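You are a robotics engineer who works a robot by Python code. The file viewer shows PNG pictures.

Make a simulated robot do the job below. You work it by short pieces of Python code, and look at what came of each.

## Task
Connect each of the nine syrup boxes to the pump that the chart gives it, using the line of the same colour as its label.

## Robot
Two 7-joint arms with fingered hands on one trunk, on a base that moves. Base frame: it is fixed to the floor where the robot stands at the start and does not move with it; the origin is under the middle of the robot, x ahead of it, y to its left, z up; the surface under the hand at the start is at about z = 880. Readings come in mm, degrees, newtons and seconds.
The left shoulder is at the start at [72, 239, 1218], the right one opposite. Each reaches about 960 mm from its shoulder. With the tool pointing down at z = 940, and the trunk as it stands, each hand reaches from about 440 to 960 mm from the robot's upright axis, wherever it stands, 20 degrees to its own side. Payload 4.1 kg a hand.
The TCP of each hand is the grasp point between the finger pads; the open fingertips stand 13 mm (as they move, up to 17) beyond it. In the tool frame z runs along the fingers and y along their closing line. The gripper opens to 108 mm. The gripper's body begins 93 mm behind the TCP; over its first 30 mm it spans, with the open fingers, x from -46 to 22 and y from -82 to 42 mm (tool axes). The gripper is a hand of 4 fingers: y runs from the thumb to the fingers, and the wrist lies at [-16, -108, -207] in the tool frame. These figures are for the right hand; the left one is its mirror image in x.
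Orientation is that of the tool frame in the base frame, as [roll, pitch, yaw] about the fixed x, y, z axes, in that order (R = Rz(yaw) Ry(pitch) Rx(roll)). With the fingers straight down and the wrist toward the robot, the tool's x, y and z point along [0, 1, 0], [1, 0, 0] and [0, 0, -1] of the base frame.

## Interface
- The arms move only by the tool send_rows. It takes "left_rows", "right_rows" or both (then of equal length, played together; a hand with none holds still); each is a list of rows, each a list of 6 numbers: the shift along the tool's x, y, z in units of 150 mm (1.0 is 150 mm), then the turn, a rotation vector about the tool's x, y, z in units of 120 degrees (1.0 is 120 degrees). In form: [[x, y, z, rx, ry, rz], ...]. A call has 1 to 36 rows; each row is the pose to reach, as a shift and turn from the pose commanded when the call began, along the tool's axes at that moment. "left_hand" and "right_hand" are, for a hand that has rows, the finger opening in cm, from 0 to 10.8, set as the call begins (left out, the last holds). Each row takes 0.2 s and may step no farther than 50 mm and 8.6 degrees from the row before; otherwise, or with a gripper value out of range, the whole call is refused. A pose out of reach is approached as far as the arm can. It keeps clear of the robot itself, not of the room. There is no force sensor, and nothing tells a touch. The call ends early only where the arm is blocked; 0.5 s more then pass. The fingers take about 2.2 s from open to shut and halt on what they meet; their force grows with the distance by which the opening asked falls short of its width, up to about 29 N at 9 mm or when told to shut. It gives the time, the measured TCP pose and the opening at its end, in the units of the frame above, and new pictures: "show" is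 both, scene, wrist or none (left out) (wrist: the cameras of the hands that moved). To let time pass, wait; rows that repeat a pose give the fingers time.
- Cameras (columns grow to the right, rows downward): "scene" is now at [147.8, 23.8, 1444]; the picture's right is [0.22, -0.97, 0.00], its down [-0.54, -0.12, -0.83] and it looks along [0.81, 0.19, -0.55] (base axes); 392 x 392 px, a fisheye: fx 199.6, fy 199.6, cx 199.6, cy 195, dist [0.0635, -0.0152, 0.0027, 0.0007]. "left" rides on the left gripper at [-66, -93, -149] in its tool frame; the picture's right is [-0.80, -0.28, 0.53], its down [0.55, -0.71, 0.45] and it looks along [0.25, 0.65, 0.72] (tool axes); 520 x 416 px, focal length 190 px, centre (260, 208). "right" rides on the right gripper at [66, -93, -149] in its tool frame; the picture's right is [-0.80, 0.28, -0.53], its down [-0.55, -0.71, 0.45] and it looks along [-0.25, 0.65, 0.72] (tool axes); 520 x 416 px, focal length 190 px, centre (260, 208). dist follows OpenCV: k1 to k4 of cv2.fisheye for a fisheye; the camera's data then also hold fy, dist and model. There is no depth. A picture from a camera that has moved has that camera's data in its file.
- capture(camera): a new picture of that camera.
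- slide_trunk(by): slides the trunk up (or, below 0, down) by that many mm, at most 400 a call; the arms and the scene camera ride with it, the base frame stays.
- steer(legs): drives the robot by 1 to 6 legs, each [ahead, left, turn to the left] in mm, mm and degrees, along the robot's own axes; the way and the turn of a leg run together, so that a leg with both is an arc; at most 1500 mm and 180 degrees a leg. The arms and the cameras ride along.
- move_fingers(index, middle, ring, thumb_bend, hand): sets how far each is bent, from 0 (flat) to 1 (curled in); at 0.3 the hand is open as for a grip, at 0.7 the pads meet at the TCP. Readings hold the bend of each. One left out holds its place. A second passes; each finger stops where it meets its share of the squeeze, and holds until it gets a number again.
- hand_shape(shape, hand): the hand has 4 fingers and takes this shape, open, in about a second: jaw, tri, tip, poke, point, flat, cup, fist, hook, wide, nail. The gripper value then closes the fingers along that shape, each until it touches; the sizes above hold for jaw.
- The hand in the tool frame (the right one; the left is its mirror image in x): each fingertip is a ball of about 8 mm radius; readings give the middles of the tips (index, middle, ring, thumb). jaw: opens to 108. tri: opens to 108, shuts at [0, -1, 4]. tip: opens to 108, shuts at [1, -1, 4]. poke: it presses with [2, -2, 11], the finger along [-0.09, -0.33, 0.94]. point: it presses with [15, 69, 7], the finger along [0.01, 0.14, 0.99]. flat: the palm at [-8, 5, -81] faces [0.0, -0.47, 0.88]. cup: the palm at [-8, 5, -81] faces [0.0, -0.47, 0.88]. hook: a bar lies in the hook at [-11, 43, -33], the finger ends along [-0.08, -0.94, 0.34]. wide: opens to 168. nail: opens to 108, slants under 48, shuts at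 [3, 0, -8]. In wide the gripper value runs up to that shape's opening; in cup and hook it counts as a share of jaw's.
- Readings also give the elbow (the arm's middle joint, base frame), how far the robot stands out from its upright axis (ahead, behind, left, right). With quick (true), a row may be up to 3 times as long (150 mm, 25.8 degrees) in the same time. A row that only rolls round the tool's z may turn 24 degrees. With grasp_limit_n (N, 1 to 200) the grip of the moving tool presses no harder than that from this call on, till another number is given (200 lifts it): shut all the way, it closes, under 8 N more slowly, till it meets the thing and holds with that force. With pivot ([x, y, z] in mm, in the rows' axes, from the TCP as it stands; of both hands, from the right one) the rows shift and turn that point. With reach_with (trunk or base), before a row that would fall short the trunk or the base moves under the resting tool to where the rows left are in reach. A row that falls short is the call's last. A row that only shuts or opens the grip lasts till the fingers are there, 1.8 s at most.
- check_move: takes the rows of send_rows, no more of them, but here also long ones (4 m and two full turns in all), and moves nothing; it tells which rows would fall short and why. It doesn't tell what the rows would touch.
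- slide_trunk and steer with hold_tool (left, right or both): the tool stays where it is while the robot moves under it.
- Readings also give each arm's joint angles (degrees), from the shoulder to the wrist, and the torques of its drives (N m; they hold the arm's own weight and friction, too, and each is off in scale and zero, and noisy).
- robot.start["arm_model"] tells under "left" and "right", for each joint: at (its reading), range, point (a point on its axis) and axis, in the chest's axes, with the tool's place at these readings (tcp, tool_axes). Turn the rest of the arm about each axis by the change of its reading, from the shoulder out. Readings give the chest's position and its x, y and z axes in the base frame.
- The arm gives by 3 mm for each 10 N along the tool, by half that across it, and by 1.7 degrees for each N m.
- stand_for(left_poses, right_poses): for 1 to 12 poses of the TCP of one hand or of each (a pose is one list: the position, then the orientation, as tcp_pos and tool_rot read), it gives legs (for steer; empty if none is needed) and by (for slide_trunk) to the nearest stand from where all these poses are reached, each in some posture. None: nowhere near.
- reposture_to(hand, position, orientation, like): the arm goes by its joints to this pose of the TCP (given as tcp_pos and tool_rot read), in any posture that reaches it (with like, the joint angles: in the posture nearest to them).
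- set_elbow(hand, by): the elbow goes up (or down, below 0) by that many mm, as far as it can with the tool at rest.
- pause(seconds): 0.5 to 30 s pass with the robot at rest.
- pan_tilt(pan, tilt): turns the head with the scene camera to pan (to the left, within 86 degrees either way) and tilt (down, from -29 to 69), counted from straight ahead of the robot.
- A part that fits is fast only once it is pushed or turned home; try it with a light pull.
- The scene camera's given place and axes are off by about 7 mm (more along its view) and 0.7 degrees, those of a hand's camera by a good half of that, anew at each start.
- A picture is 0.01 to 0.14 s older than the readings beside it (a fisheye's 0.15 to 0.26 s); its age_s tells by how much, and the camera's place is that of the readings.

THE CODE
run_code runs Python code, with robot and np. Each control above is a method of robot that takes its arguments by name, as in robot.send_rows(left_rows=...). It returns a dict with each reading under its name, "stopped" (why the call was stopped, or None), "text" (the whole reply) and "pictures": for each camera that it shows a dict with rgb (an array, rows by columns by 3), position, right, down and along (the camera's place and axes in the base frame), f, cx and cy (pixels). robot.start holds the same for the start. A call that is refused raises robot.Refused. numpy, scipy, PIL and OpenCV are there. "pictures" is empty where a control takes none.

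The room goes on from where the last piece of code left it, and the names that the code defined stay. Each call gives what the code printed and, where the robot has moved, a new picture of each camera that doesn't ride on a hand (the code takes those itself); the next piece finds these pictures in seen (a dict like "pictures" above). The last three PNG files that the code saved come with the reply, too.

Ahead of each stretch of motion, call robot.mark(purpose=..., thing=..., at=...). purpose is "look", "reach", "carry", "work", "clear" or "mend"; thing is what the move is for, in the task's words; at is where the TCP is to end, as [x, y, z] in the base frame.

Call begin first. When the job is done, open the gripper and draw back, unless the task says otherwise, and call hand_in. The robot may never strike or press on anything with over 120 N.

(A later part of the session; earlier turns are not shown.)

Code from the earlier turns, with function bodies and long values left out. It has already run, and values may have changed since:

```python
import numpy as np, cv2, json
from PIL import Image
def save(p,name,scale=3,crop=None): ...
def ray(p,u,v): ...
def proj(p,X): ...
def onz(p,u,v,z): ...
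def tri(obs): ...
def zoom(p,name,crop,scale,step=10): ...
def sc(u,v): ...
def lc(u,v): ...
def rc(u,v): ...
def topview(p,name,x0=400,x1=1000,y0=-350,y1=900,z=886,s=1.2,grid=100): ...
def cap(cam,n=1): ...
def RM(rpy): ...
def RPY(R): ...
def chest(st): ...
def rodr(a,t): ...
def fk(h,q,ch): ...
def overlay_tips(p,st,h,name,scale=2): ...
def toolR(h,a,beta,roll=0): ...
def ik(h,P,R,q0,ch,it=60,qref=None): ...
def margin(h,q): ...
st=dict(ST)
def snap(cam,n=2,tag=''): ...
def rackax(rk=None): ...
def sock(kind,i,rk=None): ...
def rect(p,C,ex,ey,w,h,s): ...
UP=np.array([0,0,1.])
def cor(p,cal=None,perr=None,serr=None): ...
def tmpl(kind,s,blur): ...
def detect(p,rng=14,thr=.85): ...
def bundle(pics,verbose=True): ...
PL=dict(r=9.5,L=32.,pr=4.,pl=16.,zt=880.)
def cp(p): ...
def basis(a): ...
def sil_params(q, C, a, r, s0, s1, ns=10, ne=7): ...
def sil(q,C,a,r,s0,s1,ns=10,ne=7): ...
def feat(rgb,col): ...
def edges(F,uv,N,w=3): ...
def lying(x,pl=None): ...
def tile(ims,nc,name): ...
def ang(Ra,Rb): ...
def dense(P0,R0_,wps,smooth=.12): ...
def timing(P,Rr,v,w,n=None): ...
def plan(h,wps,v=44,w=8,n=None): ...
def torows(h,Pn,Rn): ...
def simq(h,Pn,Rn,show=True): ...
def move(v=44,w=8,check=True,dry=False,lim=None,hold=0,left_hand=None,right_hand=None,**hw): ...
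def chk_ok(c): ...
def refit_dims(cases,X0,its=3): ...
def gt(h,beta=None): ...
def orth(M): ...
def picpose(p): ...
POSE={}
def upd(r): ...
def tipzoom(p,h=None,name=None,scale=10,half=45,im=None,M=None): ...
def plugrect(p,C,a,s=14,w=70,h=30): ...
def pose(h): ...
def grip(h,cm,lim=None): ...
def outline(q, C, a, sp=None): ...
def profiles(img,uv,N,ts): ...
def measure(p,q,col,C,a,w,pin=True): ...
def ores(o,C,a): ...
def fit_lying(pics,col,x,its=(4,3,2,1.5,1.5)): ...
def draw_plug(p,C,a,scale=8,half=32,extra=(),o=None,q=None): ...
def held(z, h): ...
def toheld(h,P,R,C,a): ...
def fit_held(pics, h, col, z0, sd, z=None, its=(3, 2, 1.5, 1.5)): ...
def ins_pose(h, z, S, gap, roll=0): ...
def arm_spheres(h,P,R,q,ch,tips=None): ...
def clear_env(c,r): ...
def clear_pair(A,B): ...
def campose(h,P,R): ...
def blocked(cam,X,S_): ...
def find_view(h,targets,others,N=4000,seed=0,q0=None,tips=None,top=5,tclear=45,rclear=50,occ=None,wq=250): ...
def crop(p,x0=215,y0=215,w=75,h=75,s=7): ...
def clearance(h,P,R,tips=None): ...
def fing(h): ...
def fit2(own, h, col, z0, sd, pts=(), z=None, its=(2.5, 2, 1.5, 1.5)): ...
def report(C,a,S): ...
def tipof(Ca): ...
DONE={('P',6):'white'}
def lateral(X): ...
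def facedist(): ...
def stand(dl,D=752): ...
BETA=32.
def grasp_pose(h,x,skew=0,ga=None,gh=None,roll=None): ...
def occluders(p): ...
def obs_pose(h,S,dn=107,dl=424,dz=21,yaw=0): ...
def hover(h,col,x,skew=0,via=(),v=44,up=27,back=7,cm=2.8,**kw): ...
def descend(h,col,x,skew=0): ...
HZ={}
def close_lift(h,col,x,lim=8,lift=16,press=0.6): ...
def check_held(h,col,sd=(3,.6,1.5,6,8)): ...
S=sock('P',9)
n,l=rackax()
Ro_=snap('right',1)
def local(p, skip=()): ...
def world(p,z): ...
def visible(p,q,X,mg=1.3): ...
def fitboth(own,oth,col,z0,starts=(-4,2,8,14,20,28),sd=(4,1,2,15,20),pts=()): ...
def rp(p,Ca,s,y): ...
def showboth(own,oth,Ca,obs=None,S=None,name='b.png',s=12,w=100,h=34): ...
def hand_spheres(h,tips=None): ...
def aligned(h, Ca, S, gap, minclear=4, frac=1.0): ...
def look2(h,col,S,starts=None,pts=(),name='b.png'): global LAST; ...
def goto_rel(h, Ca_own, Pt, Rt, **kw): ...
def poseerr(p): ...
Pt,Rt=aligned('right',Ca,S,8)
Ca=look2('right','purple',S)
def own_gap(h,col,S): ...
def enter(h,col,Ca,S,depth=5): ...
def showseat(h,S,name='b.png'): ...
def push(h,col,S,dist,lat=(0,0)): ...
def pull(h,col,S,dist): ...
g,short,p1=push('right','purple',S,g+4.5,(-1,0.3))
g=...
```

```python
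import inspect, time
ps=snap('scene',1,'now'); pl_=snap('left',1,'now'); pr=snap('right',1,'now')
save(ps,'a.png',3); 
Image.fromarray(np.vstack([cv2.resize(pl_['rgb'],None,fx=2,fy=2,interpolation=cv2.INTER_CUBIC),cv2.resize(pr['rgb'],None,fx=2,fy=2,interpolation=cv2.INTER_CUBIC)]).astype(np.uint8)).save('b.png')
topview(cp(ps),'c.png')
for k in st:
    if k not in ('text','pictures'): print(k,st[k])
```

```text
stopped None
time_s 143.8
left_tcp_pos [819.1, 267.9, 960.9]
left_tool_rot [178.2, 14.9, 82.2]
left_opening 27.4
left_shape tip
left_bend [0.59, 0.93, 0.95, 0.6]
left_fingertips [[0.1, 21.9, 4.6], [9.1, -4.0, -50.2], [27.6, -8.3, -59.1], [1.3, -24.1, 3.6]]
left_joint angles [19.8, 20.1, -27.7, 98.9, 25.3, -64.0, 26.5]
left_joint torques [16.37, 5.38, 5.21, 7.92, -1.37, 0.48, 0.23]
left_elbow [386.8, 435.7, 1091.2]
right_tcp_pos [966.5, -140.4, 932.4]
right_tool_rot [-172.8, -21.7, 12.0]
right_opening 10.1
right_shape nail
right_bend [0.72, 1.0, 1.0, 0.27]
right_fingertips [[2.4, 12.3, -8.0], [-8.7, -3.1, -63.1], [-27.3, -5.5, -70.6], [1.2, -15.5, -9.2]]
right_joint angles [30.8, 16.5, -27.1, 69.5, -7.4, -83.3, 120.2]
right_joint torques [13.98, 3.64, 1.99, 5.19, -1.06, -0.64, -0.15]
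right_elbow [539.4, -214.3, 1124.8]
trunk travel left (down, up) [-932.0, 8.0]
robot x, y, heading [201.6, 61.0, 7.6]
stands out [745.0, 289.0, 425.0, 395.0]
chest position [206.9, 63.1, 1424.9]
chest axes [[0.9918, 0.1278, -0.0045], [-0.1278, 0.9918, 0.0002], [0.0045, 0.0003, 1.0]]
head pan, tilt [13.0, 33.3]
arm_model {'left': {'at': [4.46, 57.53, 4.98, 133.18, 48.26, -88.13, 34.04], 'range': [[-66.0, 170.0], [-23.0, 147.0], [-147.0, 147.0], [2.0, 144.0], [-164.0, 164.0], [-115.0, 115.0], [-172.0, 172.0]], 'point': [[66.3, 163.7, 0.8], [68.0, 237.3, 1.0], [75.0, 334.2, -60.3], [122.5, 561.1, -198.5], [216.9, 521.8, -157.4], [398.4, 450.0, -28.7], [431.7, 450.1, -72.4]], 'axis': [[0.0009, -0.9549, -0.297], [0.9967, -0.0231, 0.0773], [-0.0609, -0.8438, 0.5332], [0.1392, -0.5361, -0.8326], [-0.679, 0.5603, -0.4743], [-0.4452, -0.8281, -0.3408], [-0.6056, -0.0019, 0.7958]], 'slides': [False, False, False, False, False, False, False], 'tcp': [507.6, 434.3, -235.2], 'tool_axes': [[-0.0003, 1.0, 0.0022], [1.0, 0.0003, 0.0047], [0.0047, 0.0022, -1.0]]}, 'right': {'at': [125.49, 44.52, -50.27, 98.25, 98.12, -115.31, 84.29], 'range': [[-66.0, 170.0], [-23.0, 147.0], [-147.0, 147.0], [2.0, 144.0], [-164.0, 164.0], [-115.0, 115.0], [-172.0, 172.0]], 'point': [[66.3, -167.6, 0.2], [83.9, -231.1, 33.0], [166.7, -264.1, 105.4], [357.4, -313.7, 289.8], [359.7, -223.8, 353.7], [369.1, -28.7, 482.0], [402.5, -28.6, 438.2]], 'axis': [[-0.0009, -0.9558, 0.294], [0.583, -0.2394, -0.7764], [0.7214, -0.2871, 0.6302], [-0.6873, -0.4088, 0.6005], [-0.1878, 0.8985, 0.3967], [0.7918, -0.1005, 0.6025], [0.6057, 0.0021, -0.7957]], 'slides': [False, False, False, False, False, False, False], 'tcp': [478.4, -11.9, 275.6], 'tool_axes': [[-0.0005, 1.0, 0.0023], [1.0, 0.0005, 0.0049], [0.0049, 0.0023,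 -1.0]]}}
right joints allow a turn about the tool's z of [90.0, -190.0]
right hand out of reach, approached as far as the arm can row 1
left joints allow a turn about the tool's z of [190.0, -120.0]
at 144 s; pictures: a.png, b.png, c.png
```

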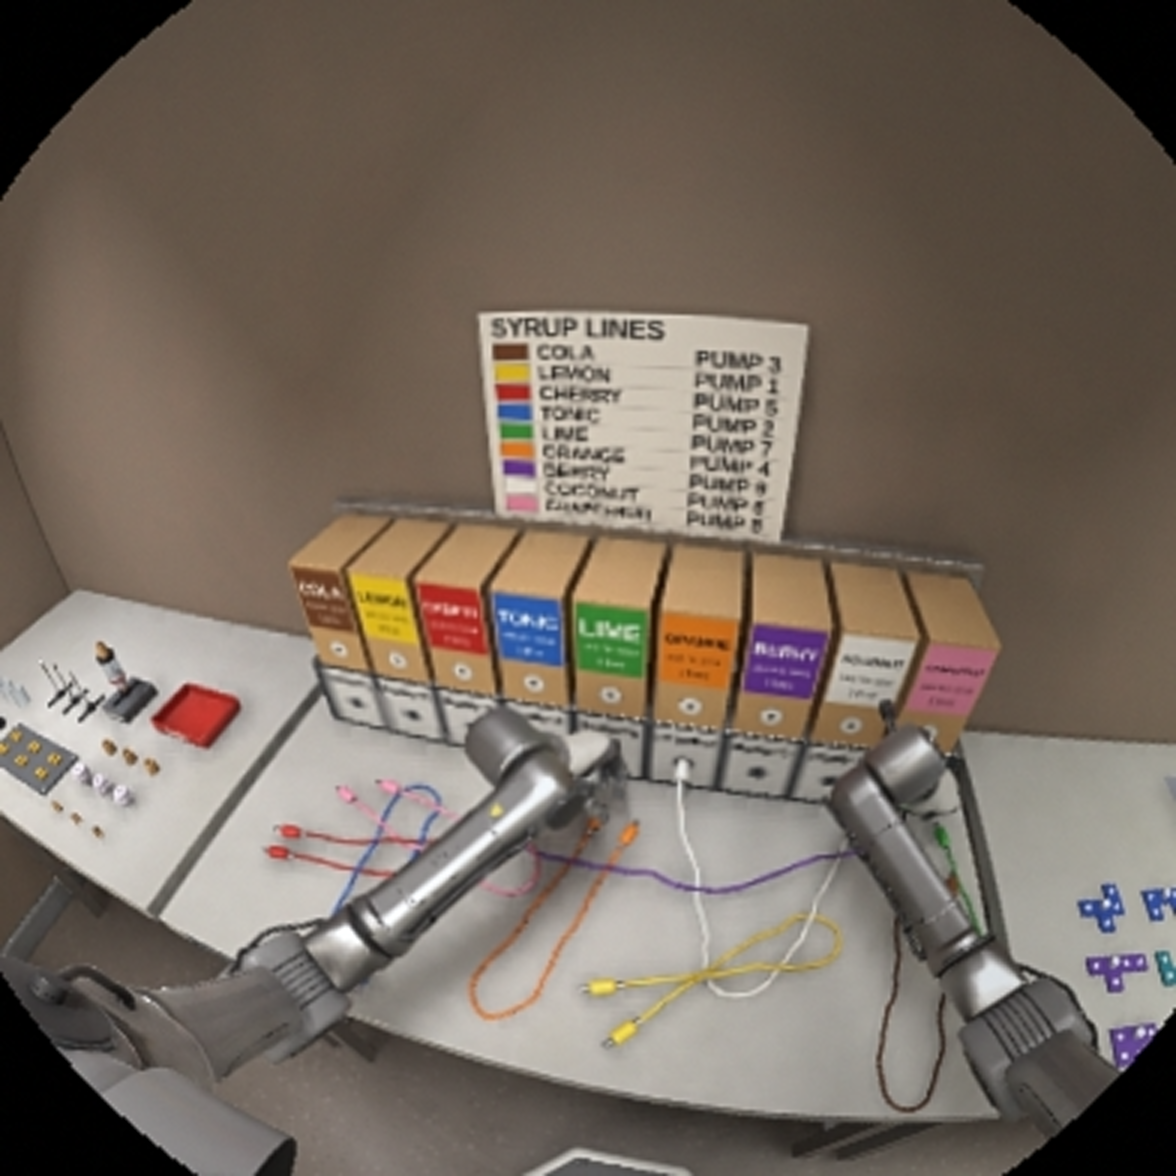

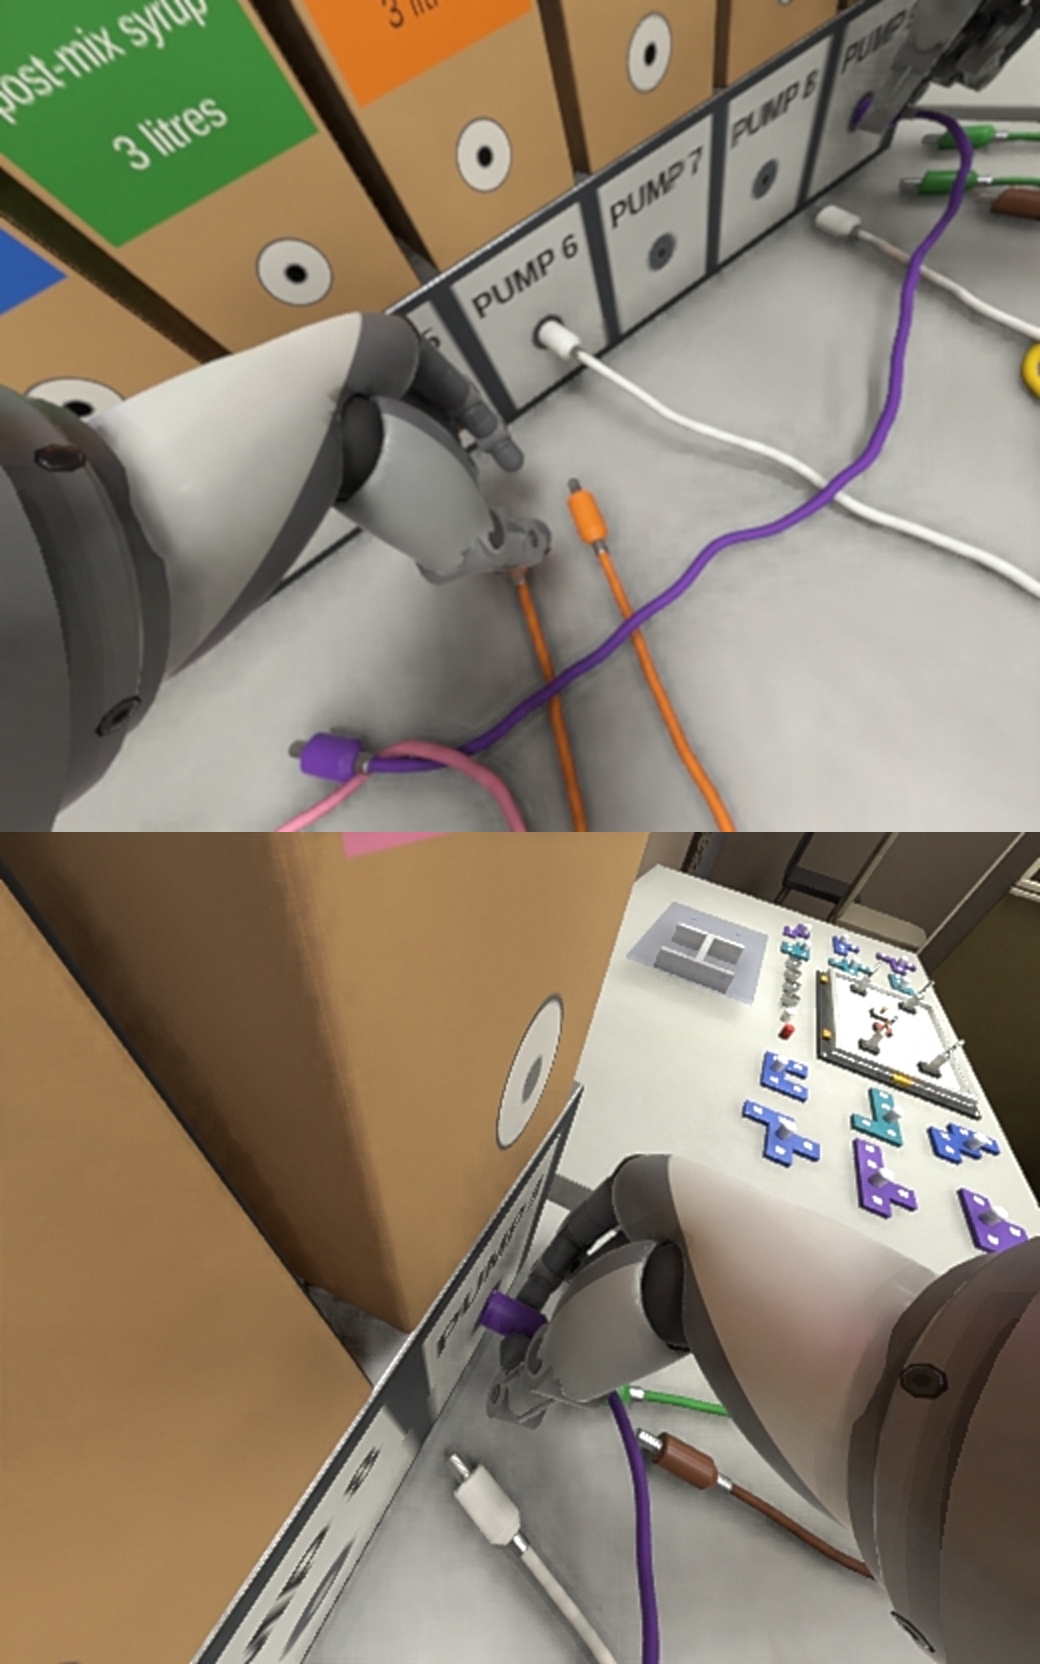

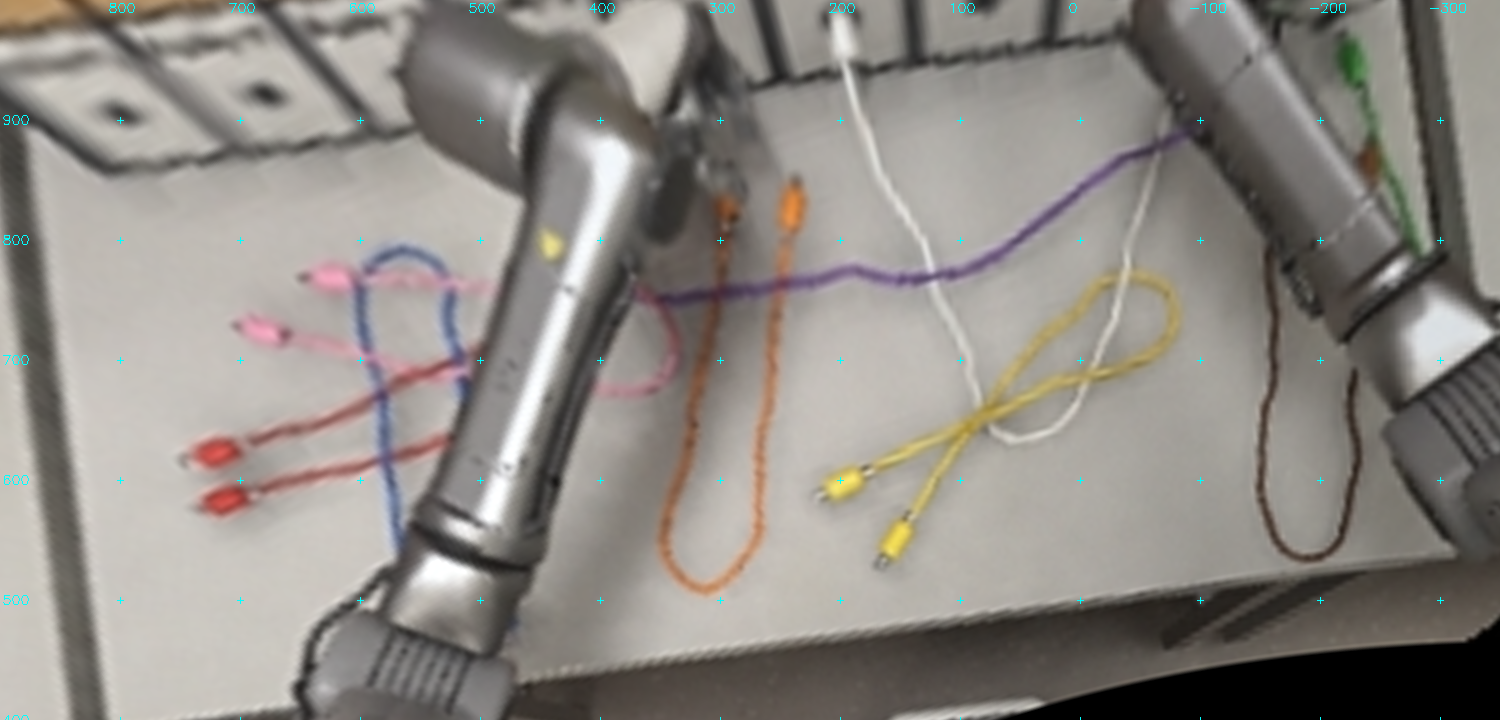

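```python
print(local(pl_))
for x0 in ([913,-158,25],[947,-226,20]):
    x,e,obs=fit_lying([pl_],'green',x0); print(x,e)
zoom(pl_,'a.png',(390,20,520,140),8)
zoom(pr,'b.png',(200,200,440,416),4)
```

```text
(['P7', 'P8', 'B5', 'B6'], [-0.14, -0.65, -0.69, 0.08, 0.0, 0.07], 0.16)
[ 911.96 -156.71   22.7 ] 0.3717152952102783
[ 945.37 -223.48   19.02] 0.5409086138470188
at 144 s; pictures: a.png, b.png
```

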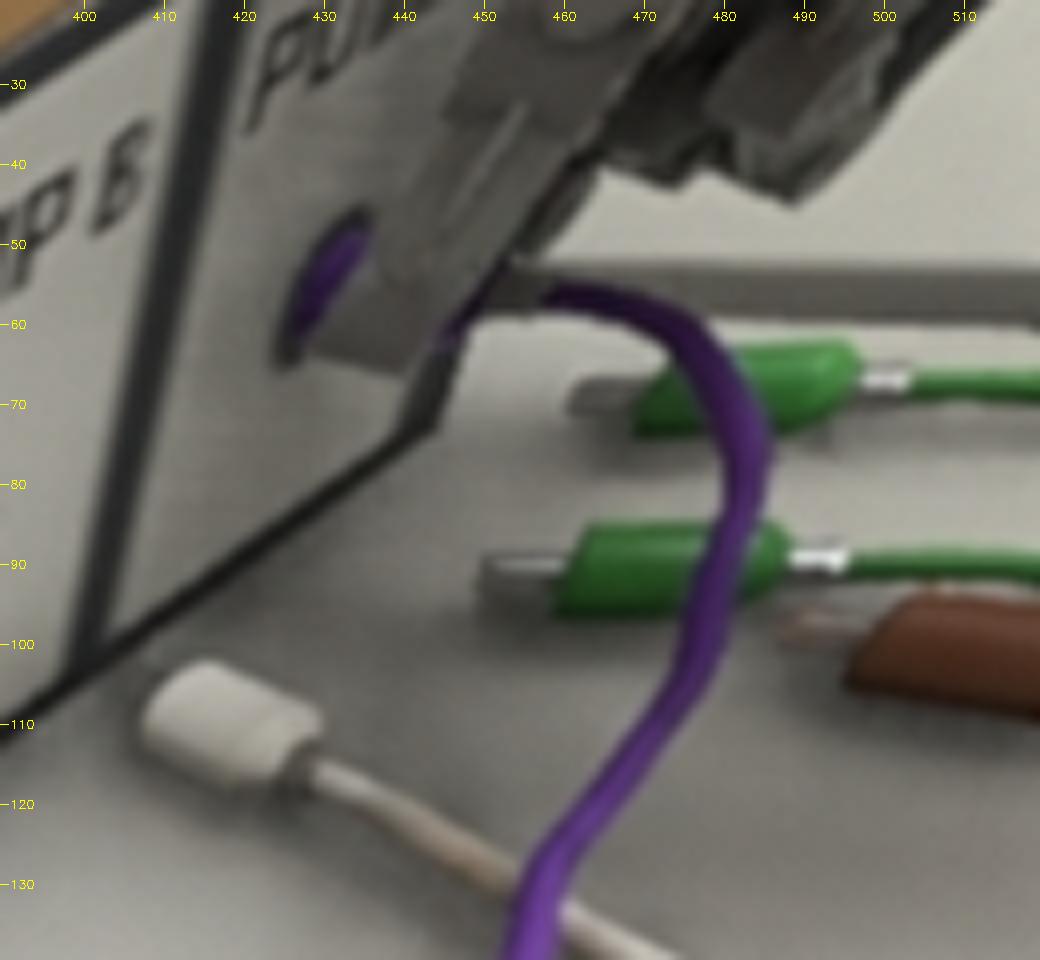

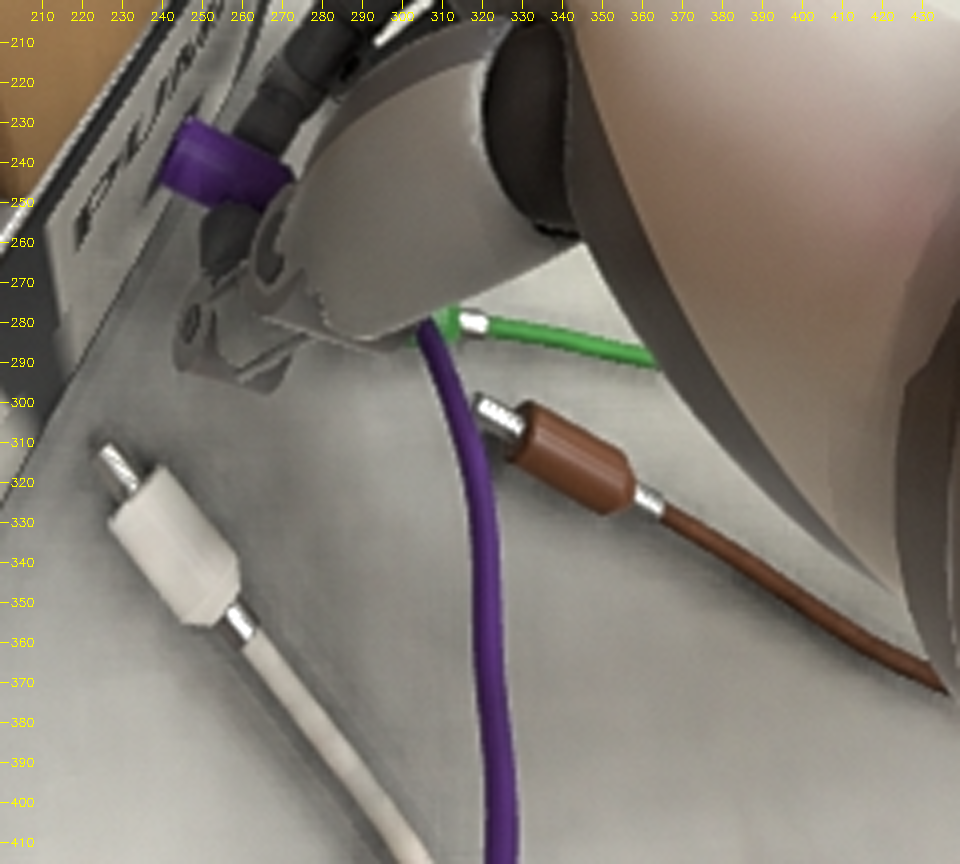

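```python
DONE[('P',9)]='purple'
n,l=rackax(); h='right'; col='green'; x=np.array([945.4,-223.5,19.0])
P,R=pose(h); Pg,Rg=grasp_pose(h,x,0); print(Pg,RPY(Rg),clearance(h,Pg,Rg))
c_,r_=hand_spheres(h); c_=Pg+c_@Rg.T
seg=np.array([sock('P',9)-n*t for t in np.arange(0,62,4)]); print('to purple plug',(np.linalg.norm(c_[:,None]-seg[None],axis=2)-r_[:,None]-9).min())
C2,a2=lying([912,-156.7,22.7]); seg=np.array([C2+a2*t for t in np.arange(-28,28,4)]); print('to left green',(np.linalg.norm(c_[:,None]-seg[None],axis=2)-r_[:,None]-9).min())
P1=P-n*20+UP*28
via=[(P1,R),(np.r_[Pg[:2]-lying(x)[1][:2]*10+l[:2]*28,P1[2]+8],Rg),(np.r_[Pg[:2]-lying(x)[1][:2]*9,945],Rg)]
print(via[0][0],via[1][0],via[2][0])
move(right=via+[(Pg+[0,0,27]-lying(x)[1]*7,Rg)],dry=True)
```

```text
[ 942.56 -224.48  879.6 ] [180. -32.  19.] (np.float64(50.0), np.float64(0.0))
to purple plug 30.8115029976994
to left green 14.594174079955081
[ 946.39 -145.51  959.84] [ 929.4  -199.98  967.84] [ 934.05 -227.41  945.  ]
5 rows every row is in reach
right fingertips at the last pose, as now bent (base frame): [[936.0, -237.0, 913.0], [894.0, -236.0, 955.0], [875.0, -240.0, 952.0], [925.0, -212.0, 914.0]]
0 [ 953.18 -146.32  949.72] [ 28.36  14.49 -22.01  74.3  -11.67 -85.82 115.57] 0 0 elbow [ 527.09 -204.7  1110.14]
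3 [ 935.2  -226.68  920.85] [ 16.16  13.45 -11.57  77.3  -25.61 -65.74 111.41] 0 0 elbow [ 453.42 -223.87 1073.93]
4 [ 935.94 -226.76  906.6 ] [ 16.22  11.54  -9.47  74.36 -27.8  -62.77 111.11] 0 0 elbow [ 452.24 -212.5  1071.79]
at 144 s; pictures: scene
```

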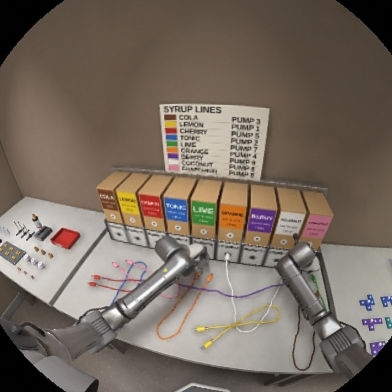

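```python
robot.mark(purpose='clear',thing='purple line, pump 9',at=[float(v) for v in P1])
grip('right',2.9)
robot.mark(purpose='reach',thing='green line, plug for pump 7',at=[float(v) for v in Pg])
x,im,p=hover(h,col,x,0,via=via,v=26)
pl_=snap('left',1,'after purple')
tile([im,crop(pl_,400,30,100,75,6)],2,'a.png'); save(p,'b.png',2)
```

```text
right opening 30.7 tips [[0.9, 22.1, -7.9], [-9.1, -3.6, -52.0], [-27.3, -6.9, -61.3], [0.8, -24.4, -8.7]] t 145.3
right at [ 935.41 -225.89  905.64] off [-0.54  0.86 -0.96] 0.4 deg open 28.6 q [ 18  24 -28  77 -16 -69 125] elbow z 1098.2
plug [ 945.75 -223.95   18.46] rms 0.36 moved [ 0.35 -0.45 -0.54]
at 147 s; pictures: scene, a.png, b.png
```

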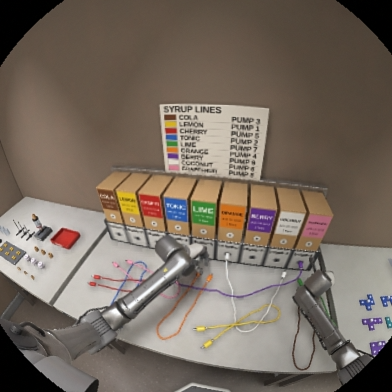

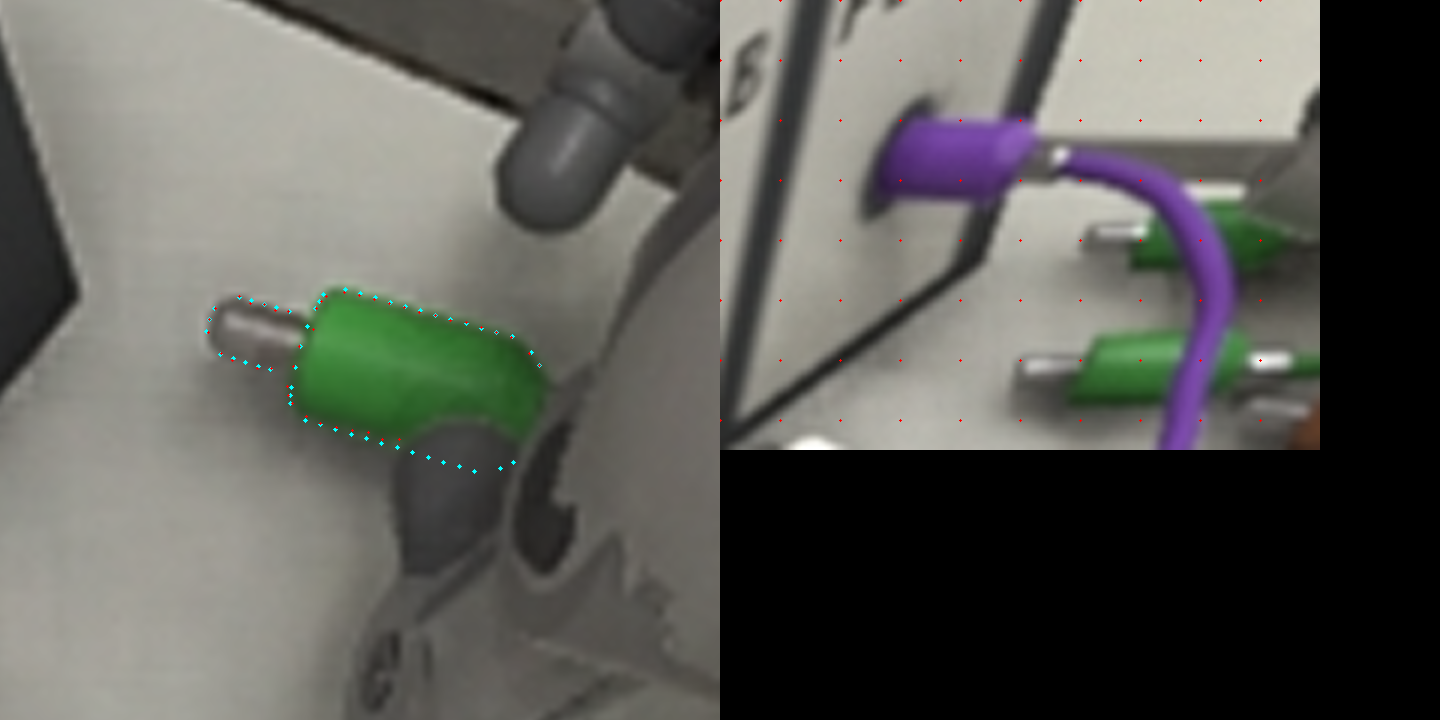

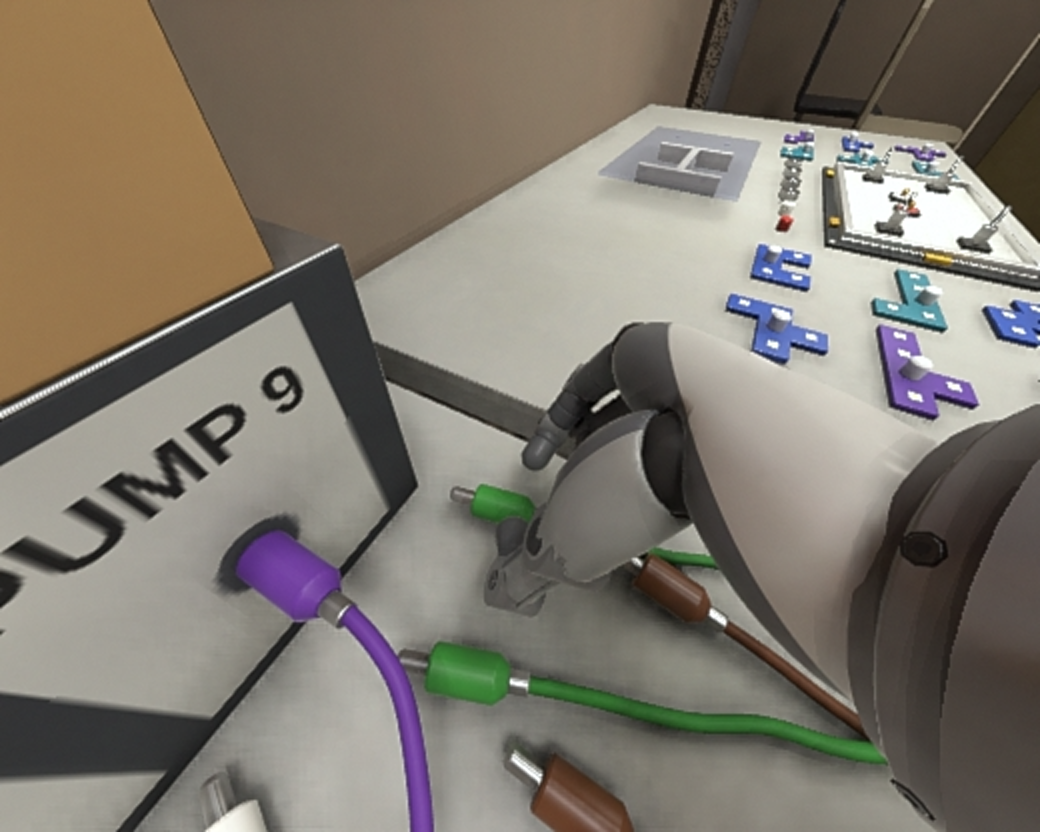

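```python
x,im1,p=descend(h,col,x,0)
z=toheld(h,*pose(h),*lying(x))
assert abs(z[1])<2.5 and abs(z[0]-3)<2.5
ims=close_lift(h,col,x)
tile([im1]+ims,3,'a.png')
```

```text
right at [ 943.69 -226.04  881.33] off [ 0.78 -1.14  1.73] 0.4 deg open 28.5 q [ 19  23 -28  70 -18 -64 128] elbow z 1096.6
plug [ 946.73 -225.03   20.44] rms 0.34 in tool [ 3.23  0.05  7.86 -1.62 -0.17]
[ 941.51 -224.59  880.29] t 150.3 open 14.6 idx [1.5, 13.9, -8.0] th [0.8, -15.1, -9.0] mid z -59.1
lay [ 4.82  2.1   8.9  -1.87 -0.07] gripped [ 4.08  0.85  6.35 -1.34 -0.15] 0.29
right at [ 942.46 -225.53  895.08] off [ 0.95 -0.94 -1.21] 0.1 deg open 13.9 q [ 19  23 -27  73 -18 -66 127] elbow z 1095.2
t 151.6 open 13.9 idx [3.4, 15.9, -7.2] th [0.8, -15.1, -9.0] mid z -60.3
lifted [ 4.41  1.02  5.71 -2.66  0.71] 0.30
at 152 s; pictures: scene
```

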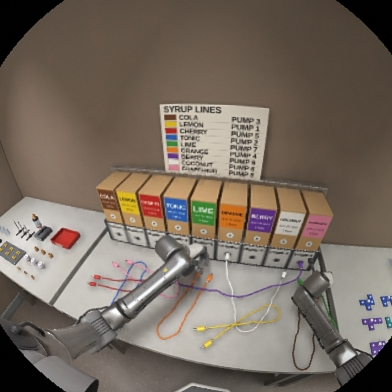

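```python
im,p=check_held(h,col,sd=(3,1,2,6,6))
pl_=snap('left',1,'green lifted')
tile([im,crop(pl_,440,20,80,80,9)],2,'a.png')
tile(ims,2,'b.png')
import os; print(os.getcwd(), os.path.getsize('a.png'))
```

```text
held [ 4.62  1.39  5.11 -3.03  1.11] 0.26 t 151.6 open 13.9 idx [3.4, 15.9, -7.2] th [0.8, -15.1, -9.0] mid z -60.3
/workdir/runs/start0 433918
at 152 s; pictures: a.png, b.png
```

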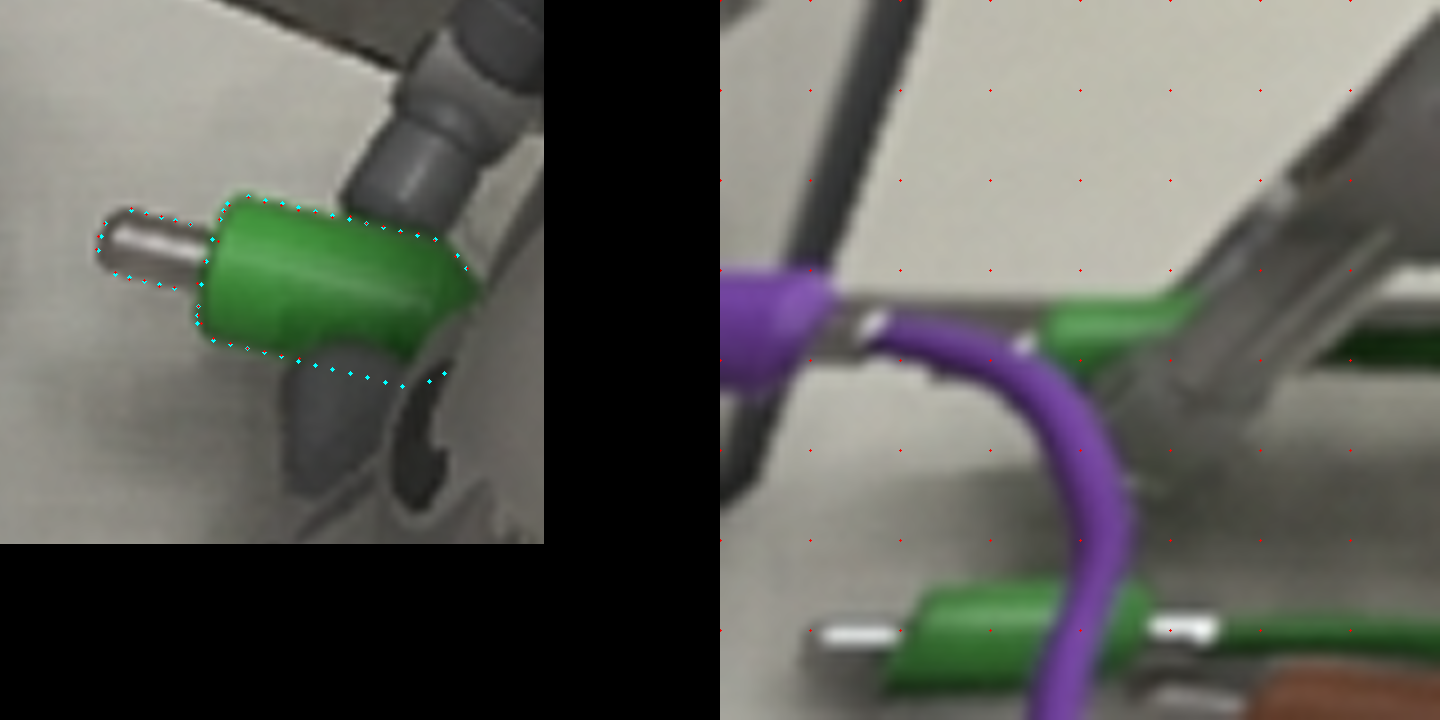

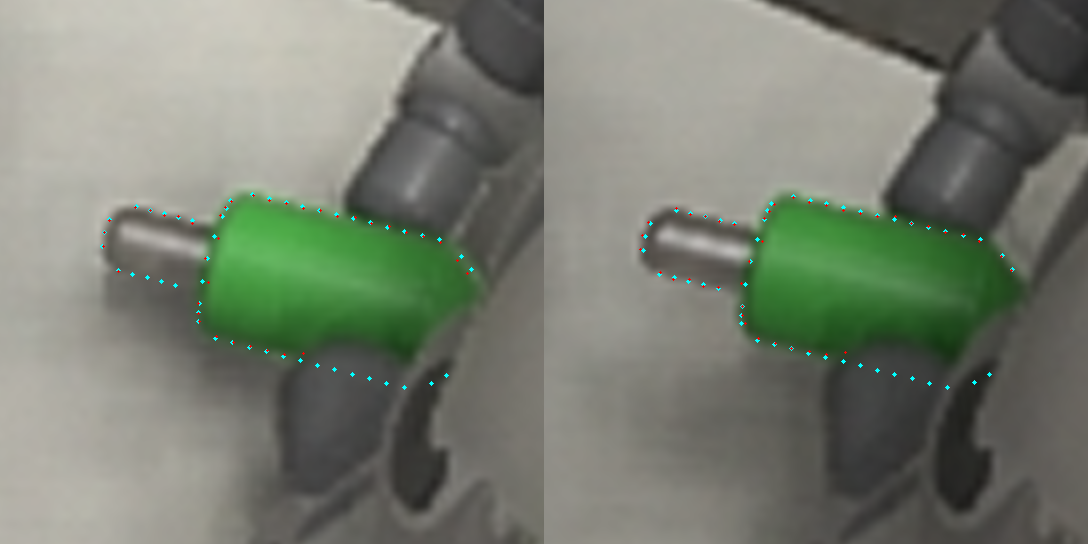

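```python
def F(v): return [float(t) for t in v]
def atface(X,dn,z):
    n,l=rackax(); X=np.array(X,float); d=(sock('P',5)-X)@n; Y=X+n*(d-dn); Y[2]=z; return Y
S=sock('P',7); HZ[h]=np.array([4.0,0.,8.,-2.,3.])
Pi,Ri=ins_pose(h,HZ[h],S,15,5)
robot.mark(purpose='carry',thing='green line to pump 7',at=F(Pi))
P,R=pose(h)
Pc=atface(P+l*60,95,978)
move(right=[(P+UP*45-n*15,R),(Pc,toolR(h,n,BETA,3))],v=30)
print(fing(h))
stand(lateral(S)[0]+300)
im,p=check_held(h,col,sd=(3,.6,1,4,1))
save(p,'b.png',2); tile([im],1,'a.png'); ps=snap('scene',1); topview(cp(ps),'c.png')
```

```text
right at [ 892.98 -171.73  977.49] off [ 0.28 -0.08 -0.51] 0.1 deg open 12.9 q [ 18  18 -26  91 -21 -92 128] elbow z 1081.8
t 153.3 open 12.9 idx [3.0, 14.9, -7.1] th [0.8, -15.1, -9.0] mid z -62.6
base [171.2, 280.4, 7.3] face 750 t 155.9
held [ 2.74 -0.49  6.85  2.8   4.22] 0.33 t 155.9 open 13.3 idx [2.0, 13.2, -8.0] th [1.0, -13.6, -8.8] mid z -58.9
at 159 s; pictures: scene, b.png, a.png, c.png
```

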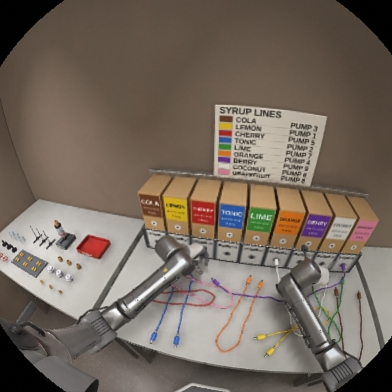

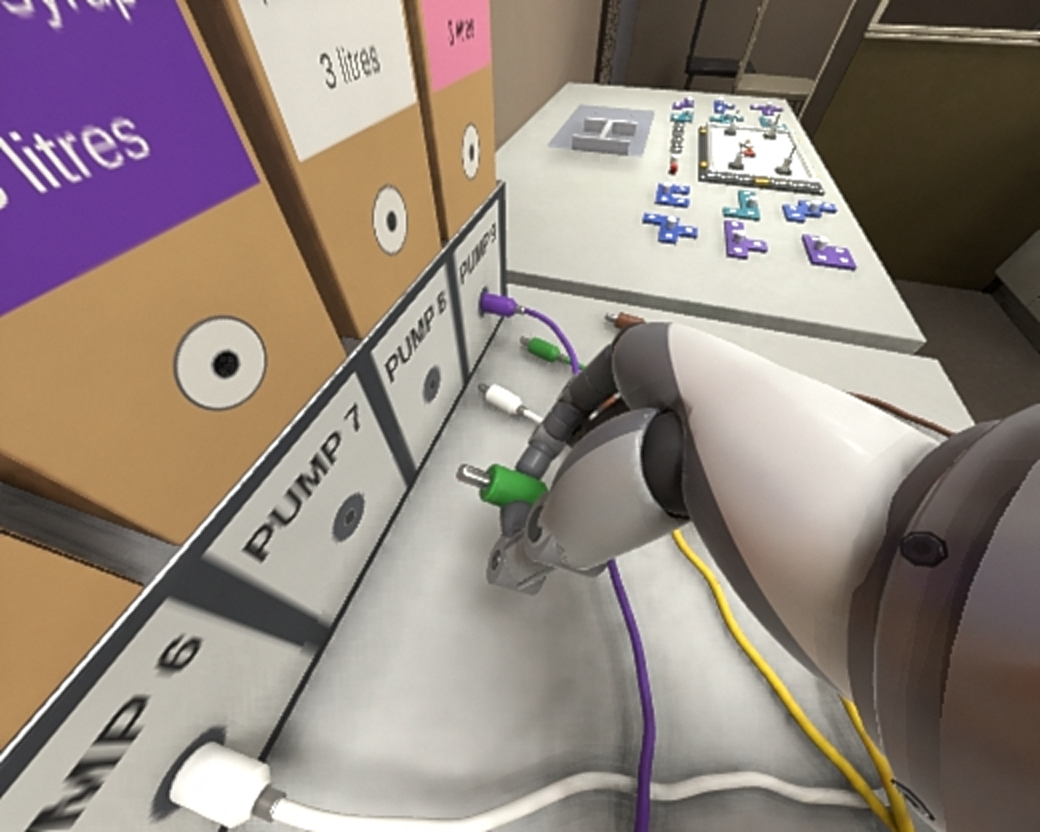

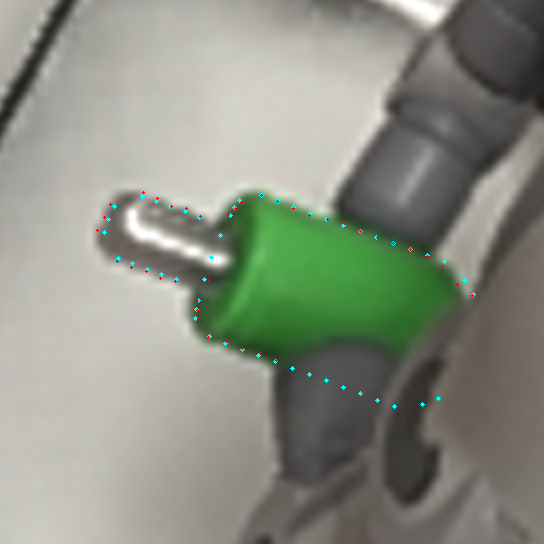

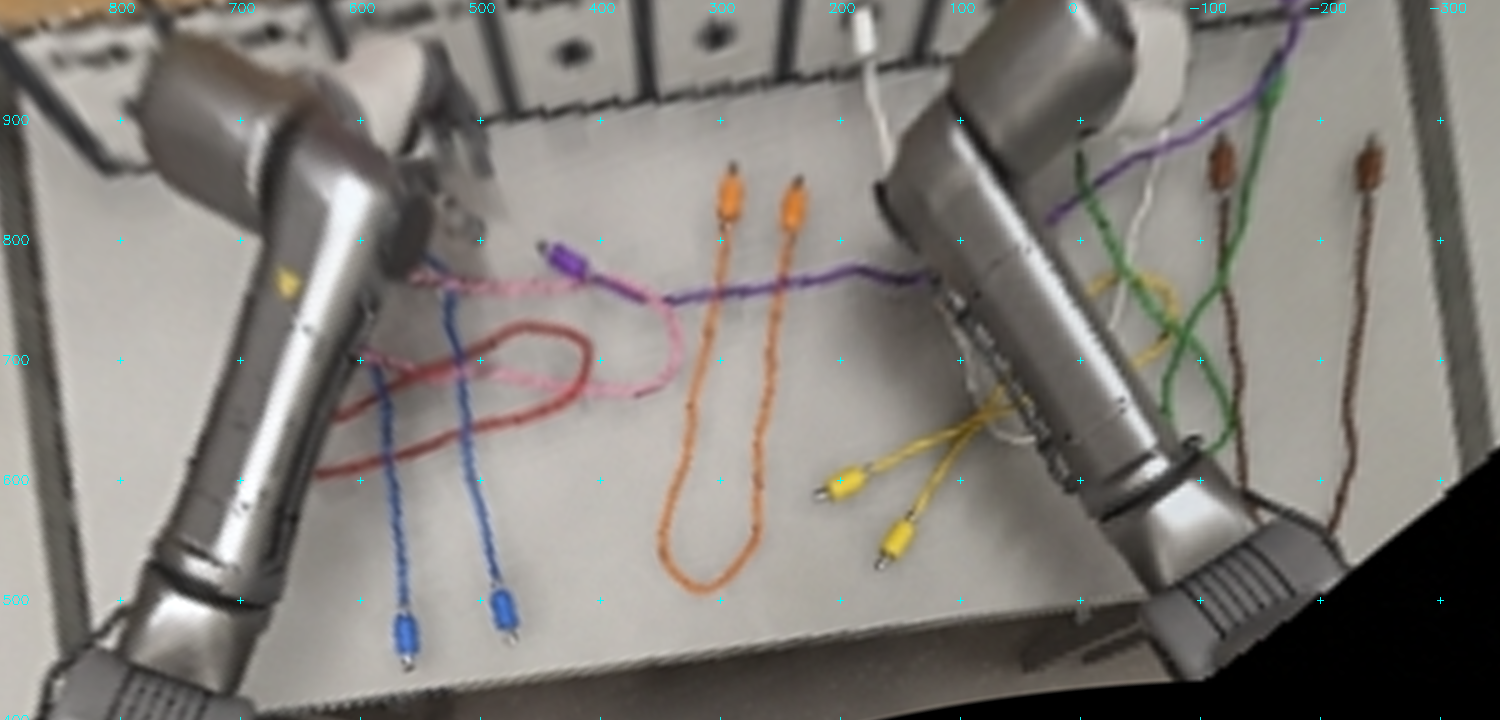

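```python
Ca=look2(h,col,S,starts=(4,12,20,28,36))
tile([crop(LAST[1],400,0,120,100,7),crop(LAST[0],215,215,75,75,9)],2,'a.png')
```

```text
still moving
(['P7', 'P8', 'B7', 'B8', 'B9'], [-0.5, 0.53, 0.42, -0.09, -0.0, -0.02], 0.16) (['P4', 'P5', 'P7', 'P8', 'B3', 'B4'], [0.16, -1.01, -0.36, 0.08, 0.04, 0.08], 0.19)
  score 34.9 [27.6  3.8] [ 3.22  0.17  6.64 -0.91 11.09]
  score 34.8 [27.7  3.6] [ 2.86 -0.31  7.35  0.19  9.62]
  score 27.5 [25.7  1.3] [ 2.48  0.04  7.04 -8.79 23.01]
pin end: gap 65.9 left -21.8 up 50.8 | yaw 0.4 pitch 11.2
at 166 s; pictures: b.png, a.png
```

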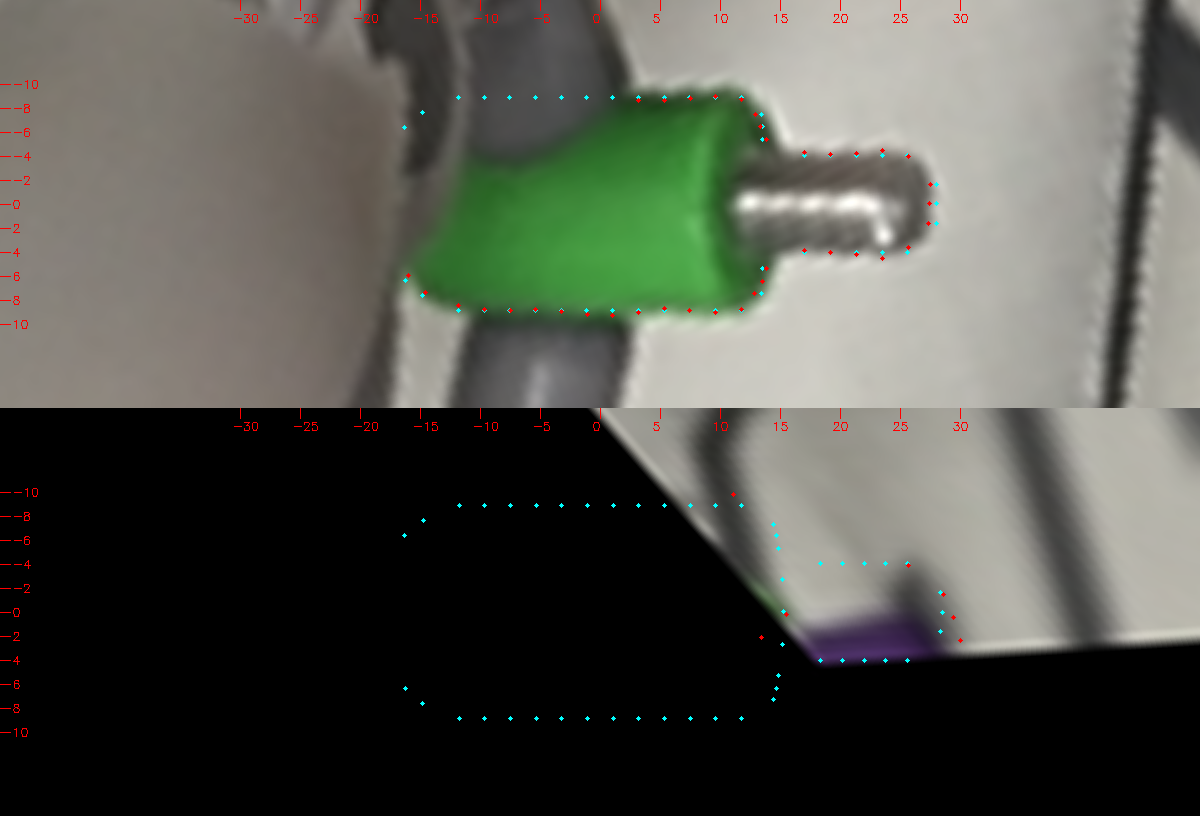

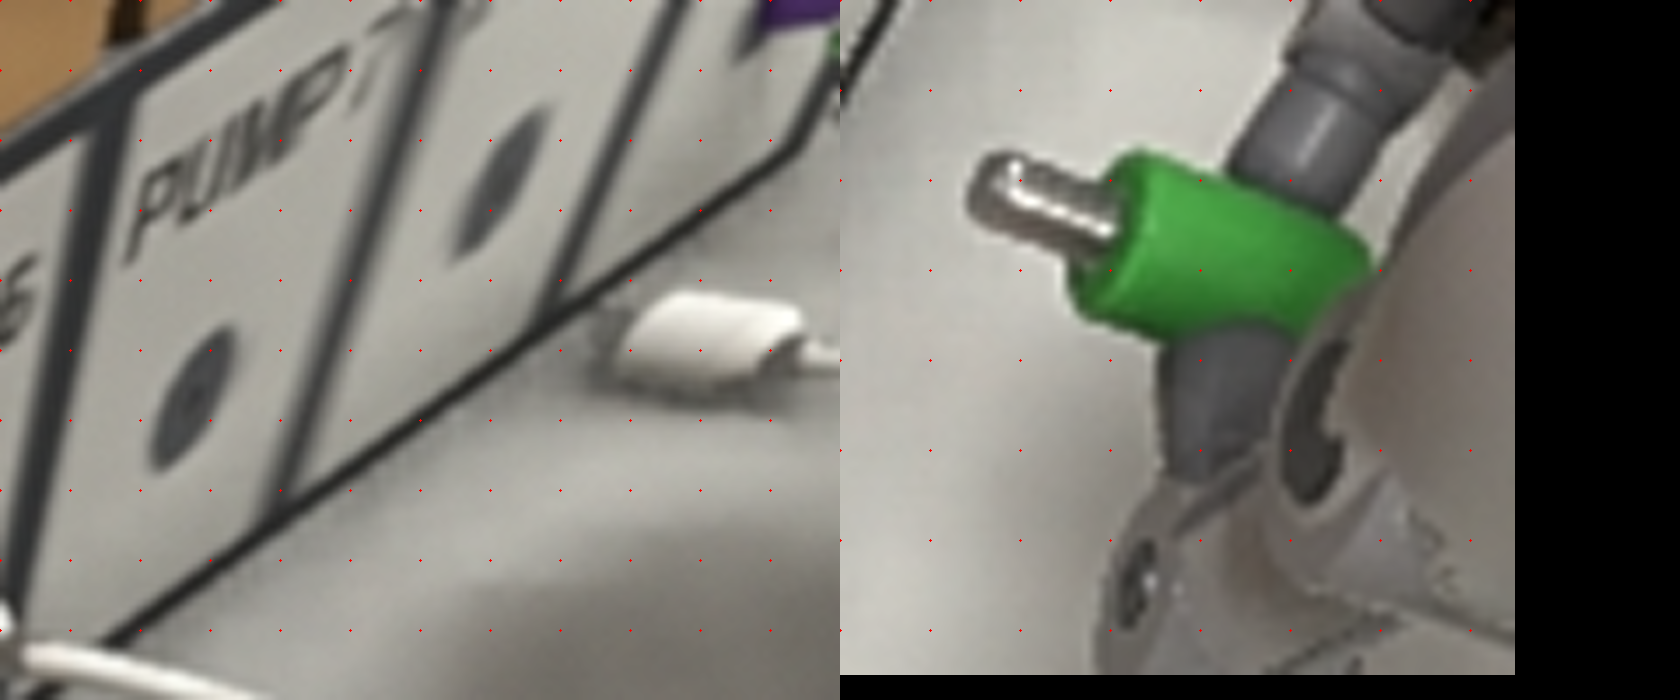

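```python
pa=snap(h,1,'own'); 
z,e,obs,Ca=fit_held([pa],h,col,np.array([3,0,7.5,-11,29.]),np.array([3,.5,1,4,.5]),its=(4,3,2,1.5,1.5)); print(z,e); HZ[h]=z
POSE.clear(); P,R=pose(h); c,a=held(z,h); Ca=(P+R@c,R@a); report(*Ca,S)
Pt,Rt=aligned(h,Ca,S,14); print(Pt,RPY(Rt))
move(right=[(Pt-n*18+UP*4,Rt),(Pt,Rt)],v=22)
Ca=look2(h,col,S,starts=(15,22,29,36))
```

```text
[  2.25   0.67   7.42 -10.1   28.94] 0.3486100299364765
pin end: gap 70.5 left -19.5 up 60.3 | yaw 8.6 pitch 29.2
left tipped by 27.0, clearance when home 5.0
[913.75  78.27 919.59] [-174.71  -29.6    -2.6 ]
right at [913.9   77.82 918.8 ] off [ 0.15 -0.45 -0.79] 0.3 deg open 12.3 q [ 28  10 -25  66 -21 -86 137] elbow z 1105.7
still moving
(['P7', 'P8', 'B7'], [-0.77, -0.18, -0.92, -0.07, 0.01, 0.01], 0.13) (['P4', 'P5', 'P7', 'B3', 'B4'], [0.18, -0.88, -0.41, 0.12, 0.08, 0.03], 0.22)
  score 37.8 [28.8  6.3] [  2.69  -1.47   9.81 -10.81   9.61]
  score 37.8 [28.8  6.3] [  2.69  -1.47   9.81 -10.81   9.61]
  score 15.5 [13.1  2.3] [ 2.8  -0.4  10.89 -2.16 19.54]
pin end: gap 9.9 left 3.3 up -6.4 | yaw 2.5 pitch 7.8
at 178 s; pictures: scene, b.png
```

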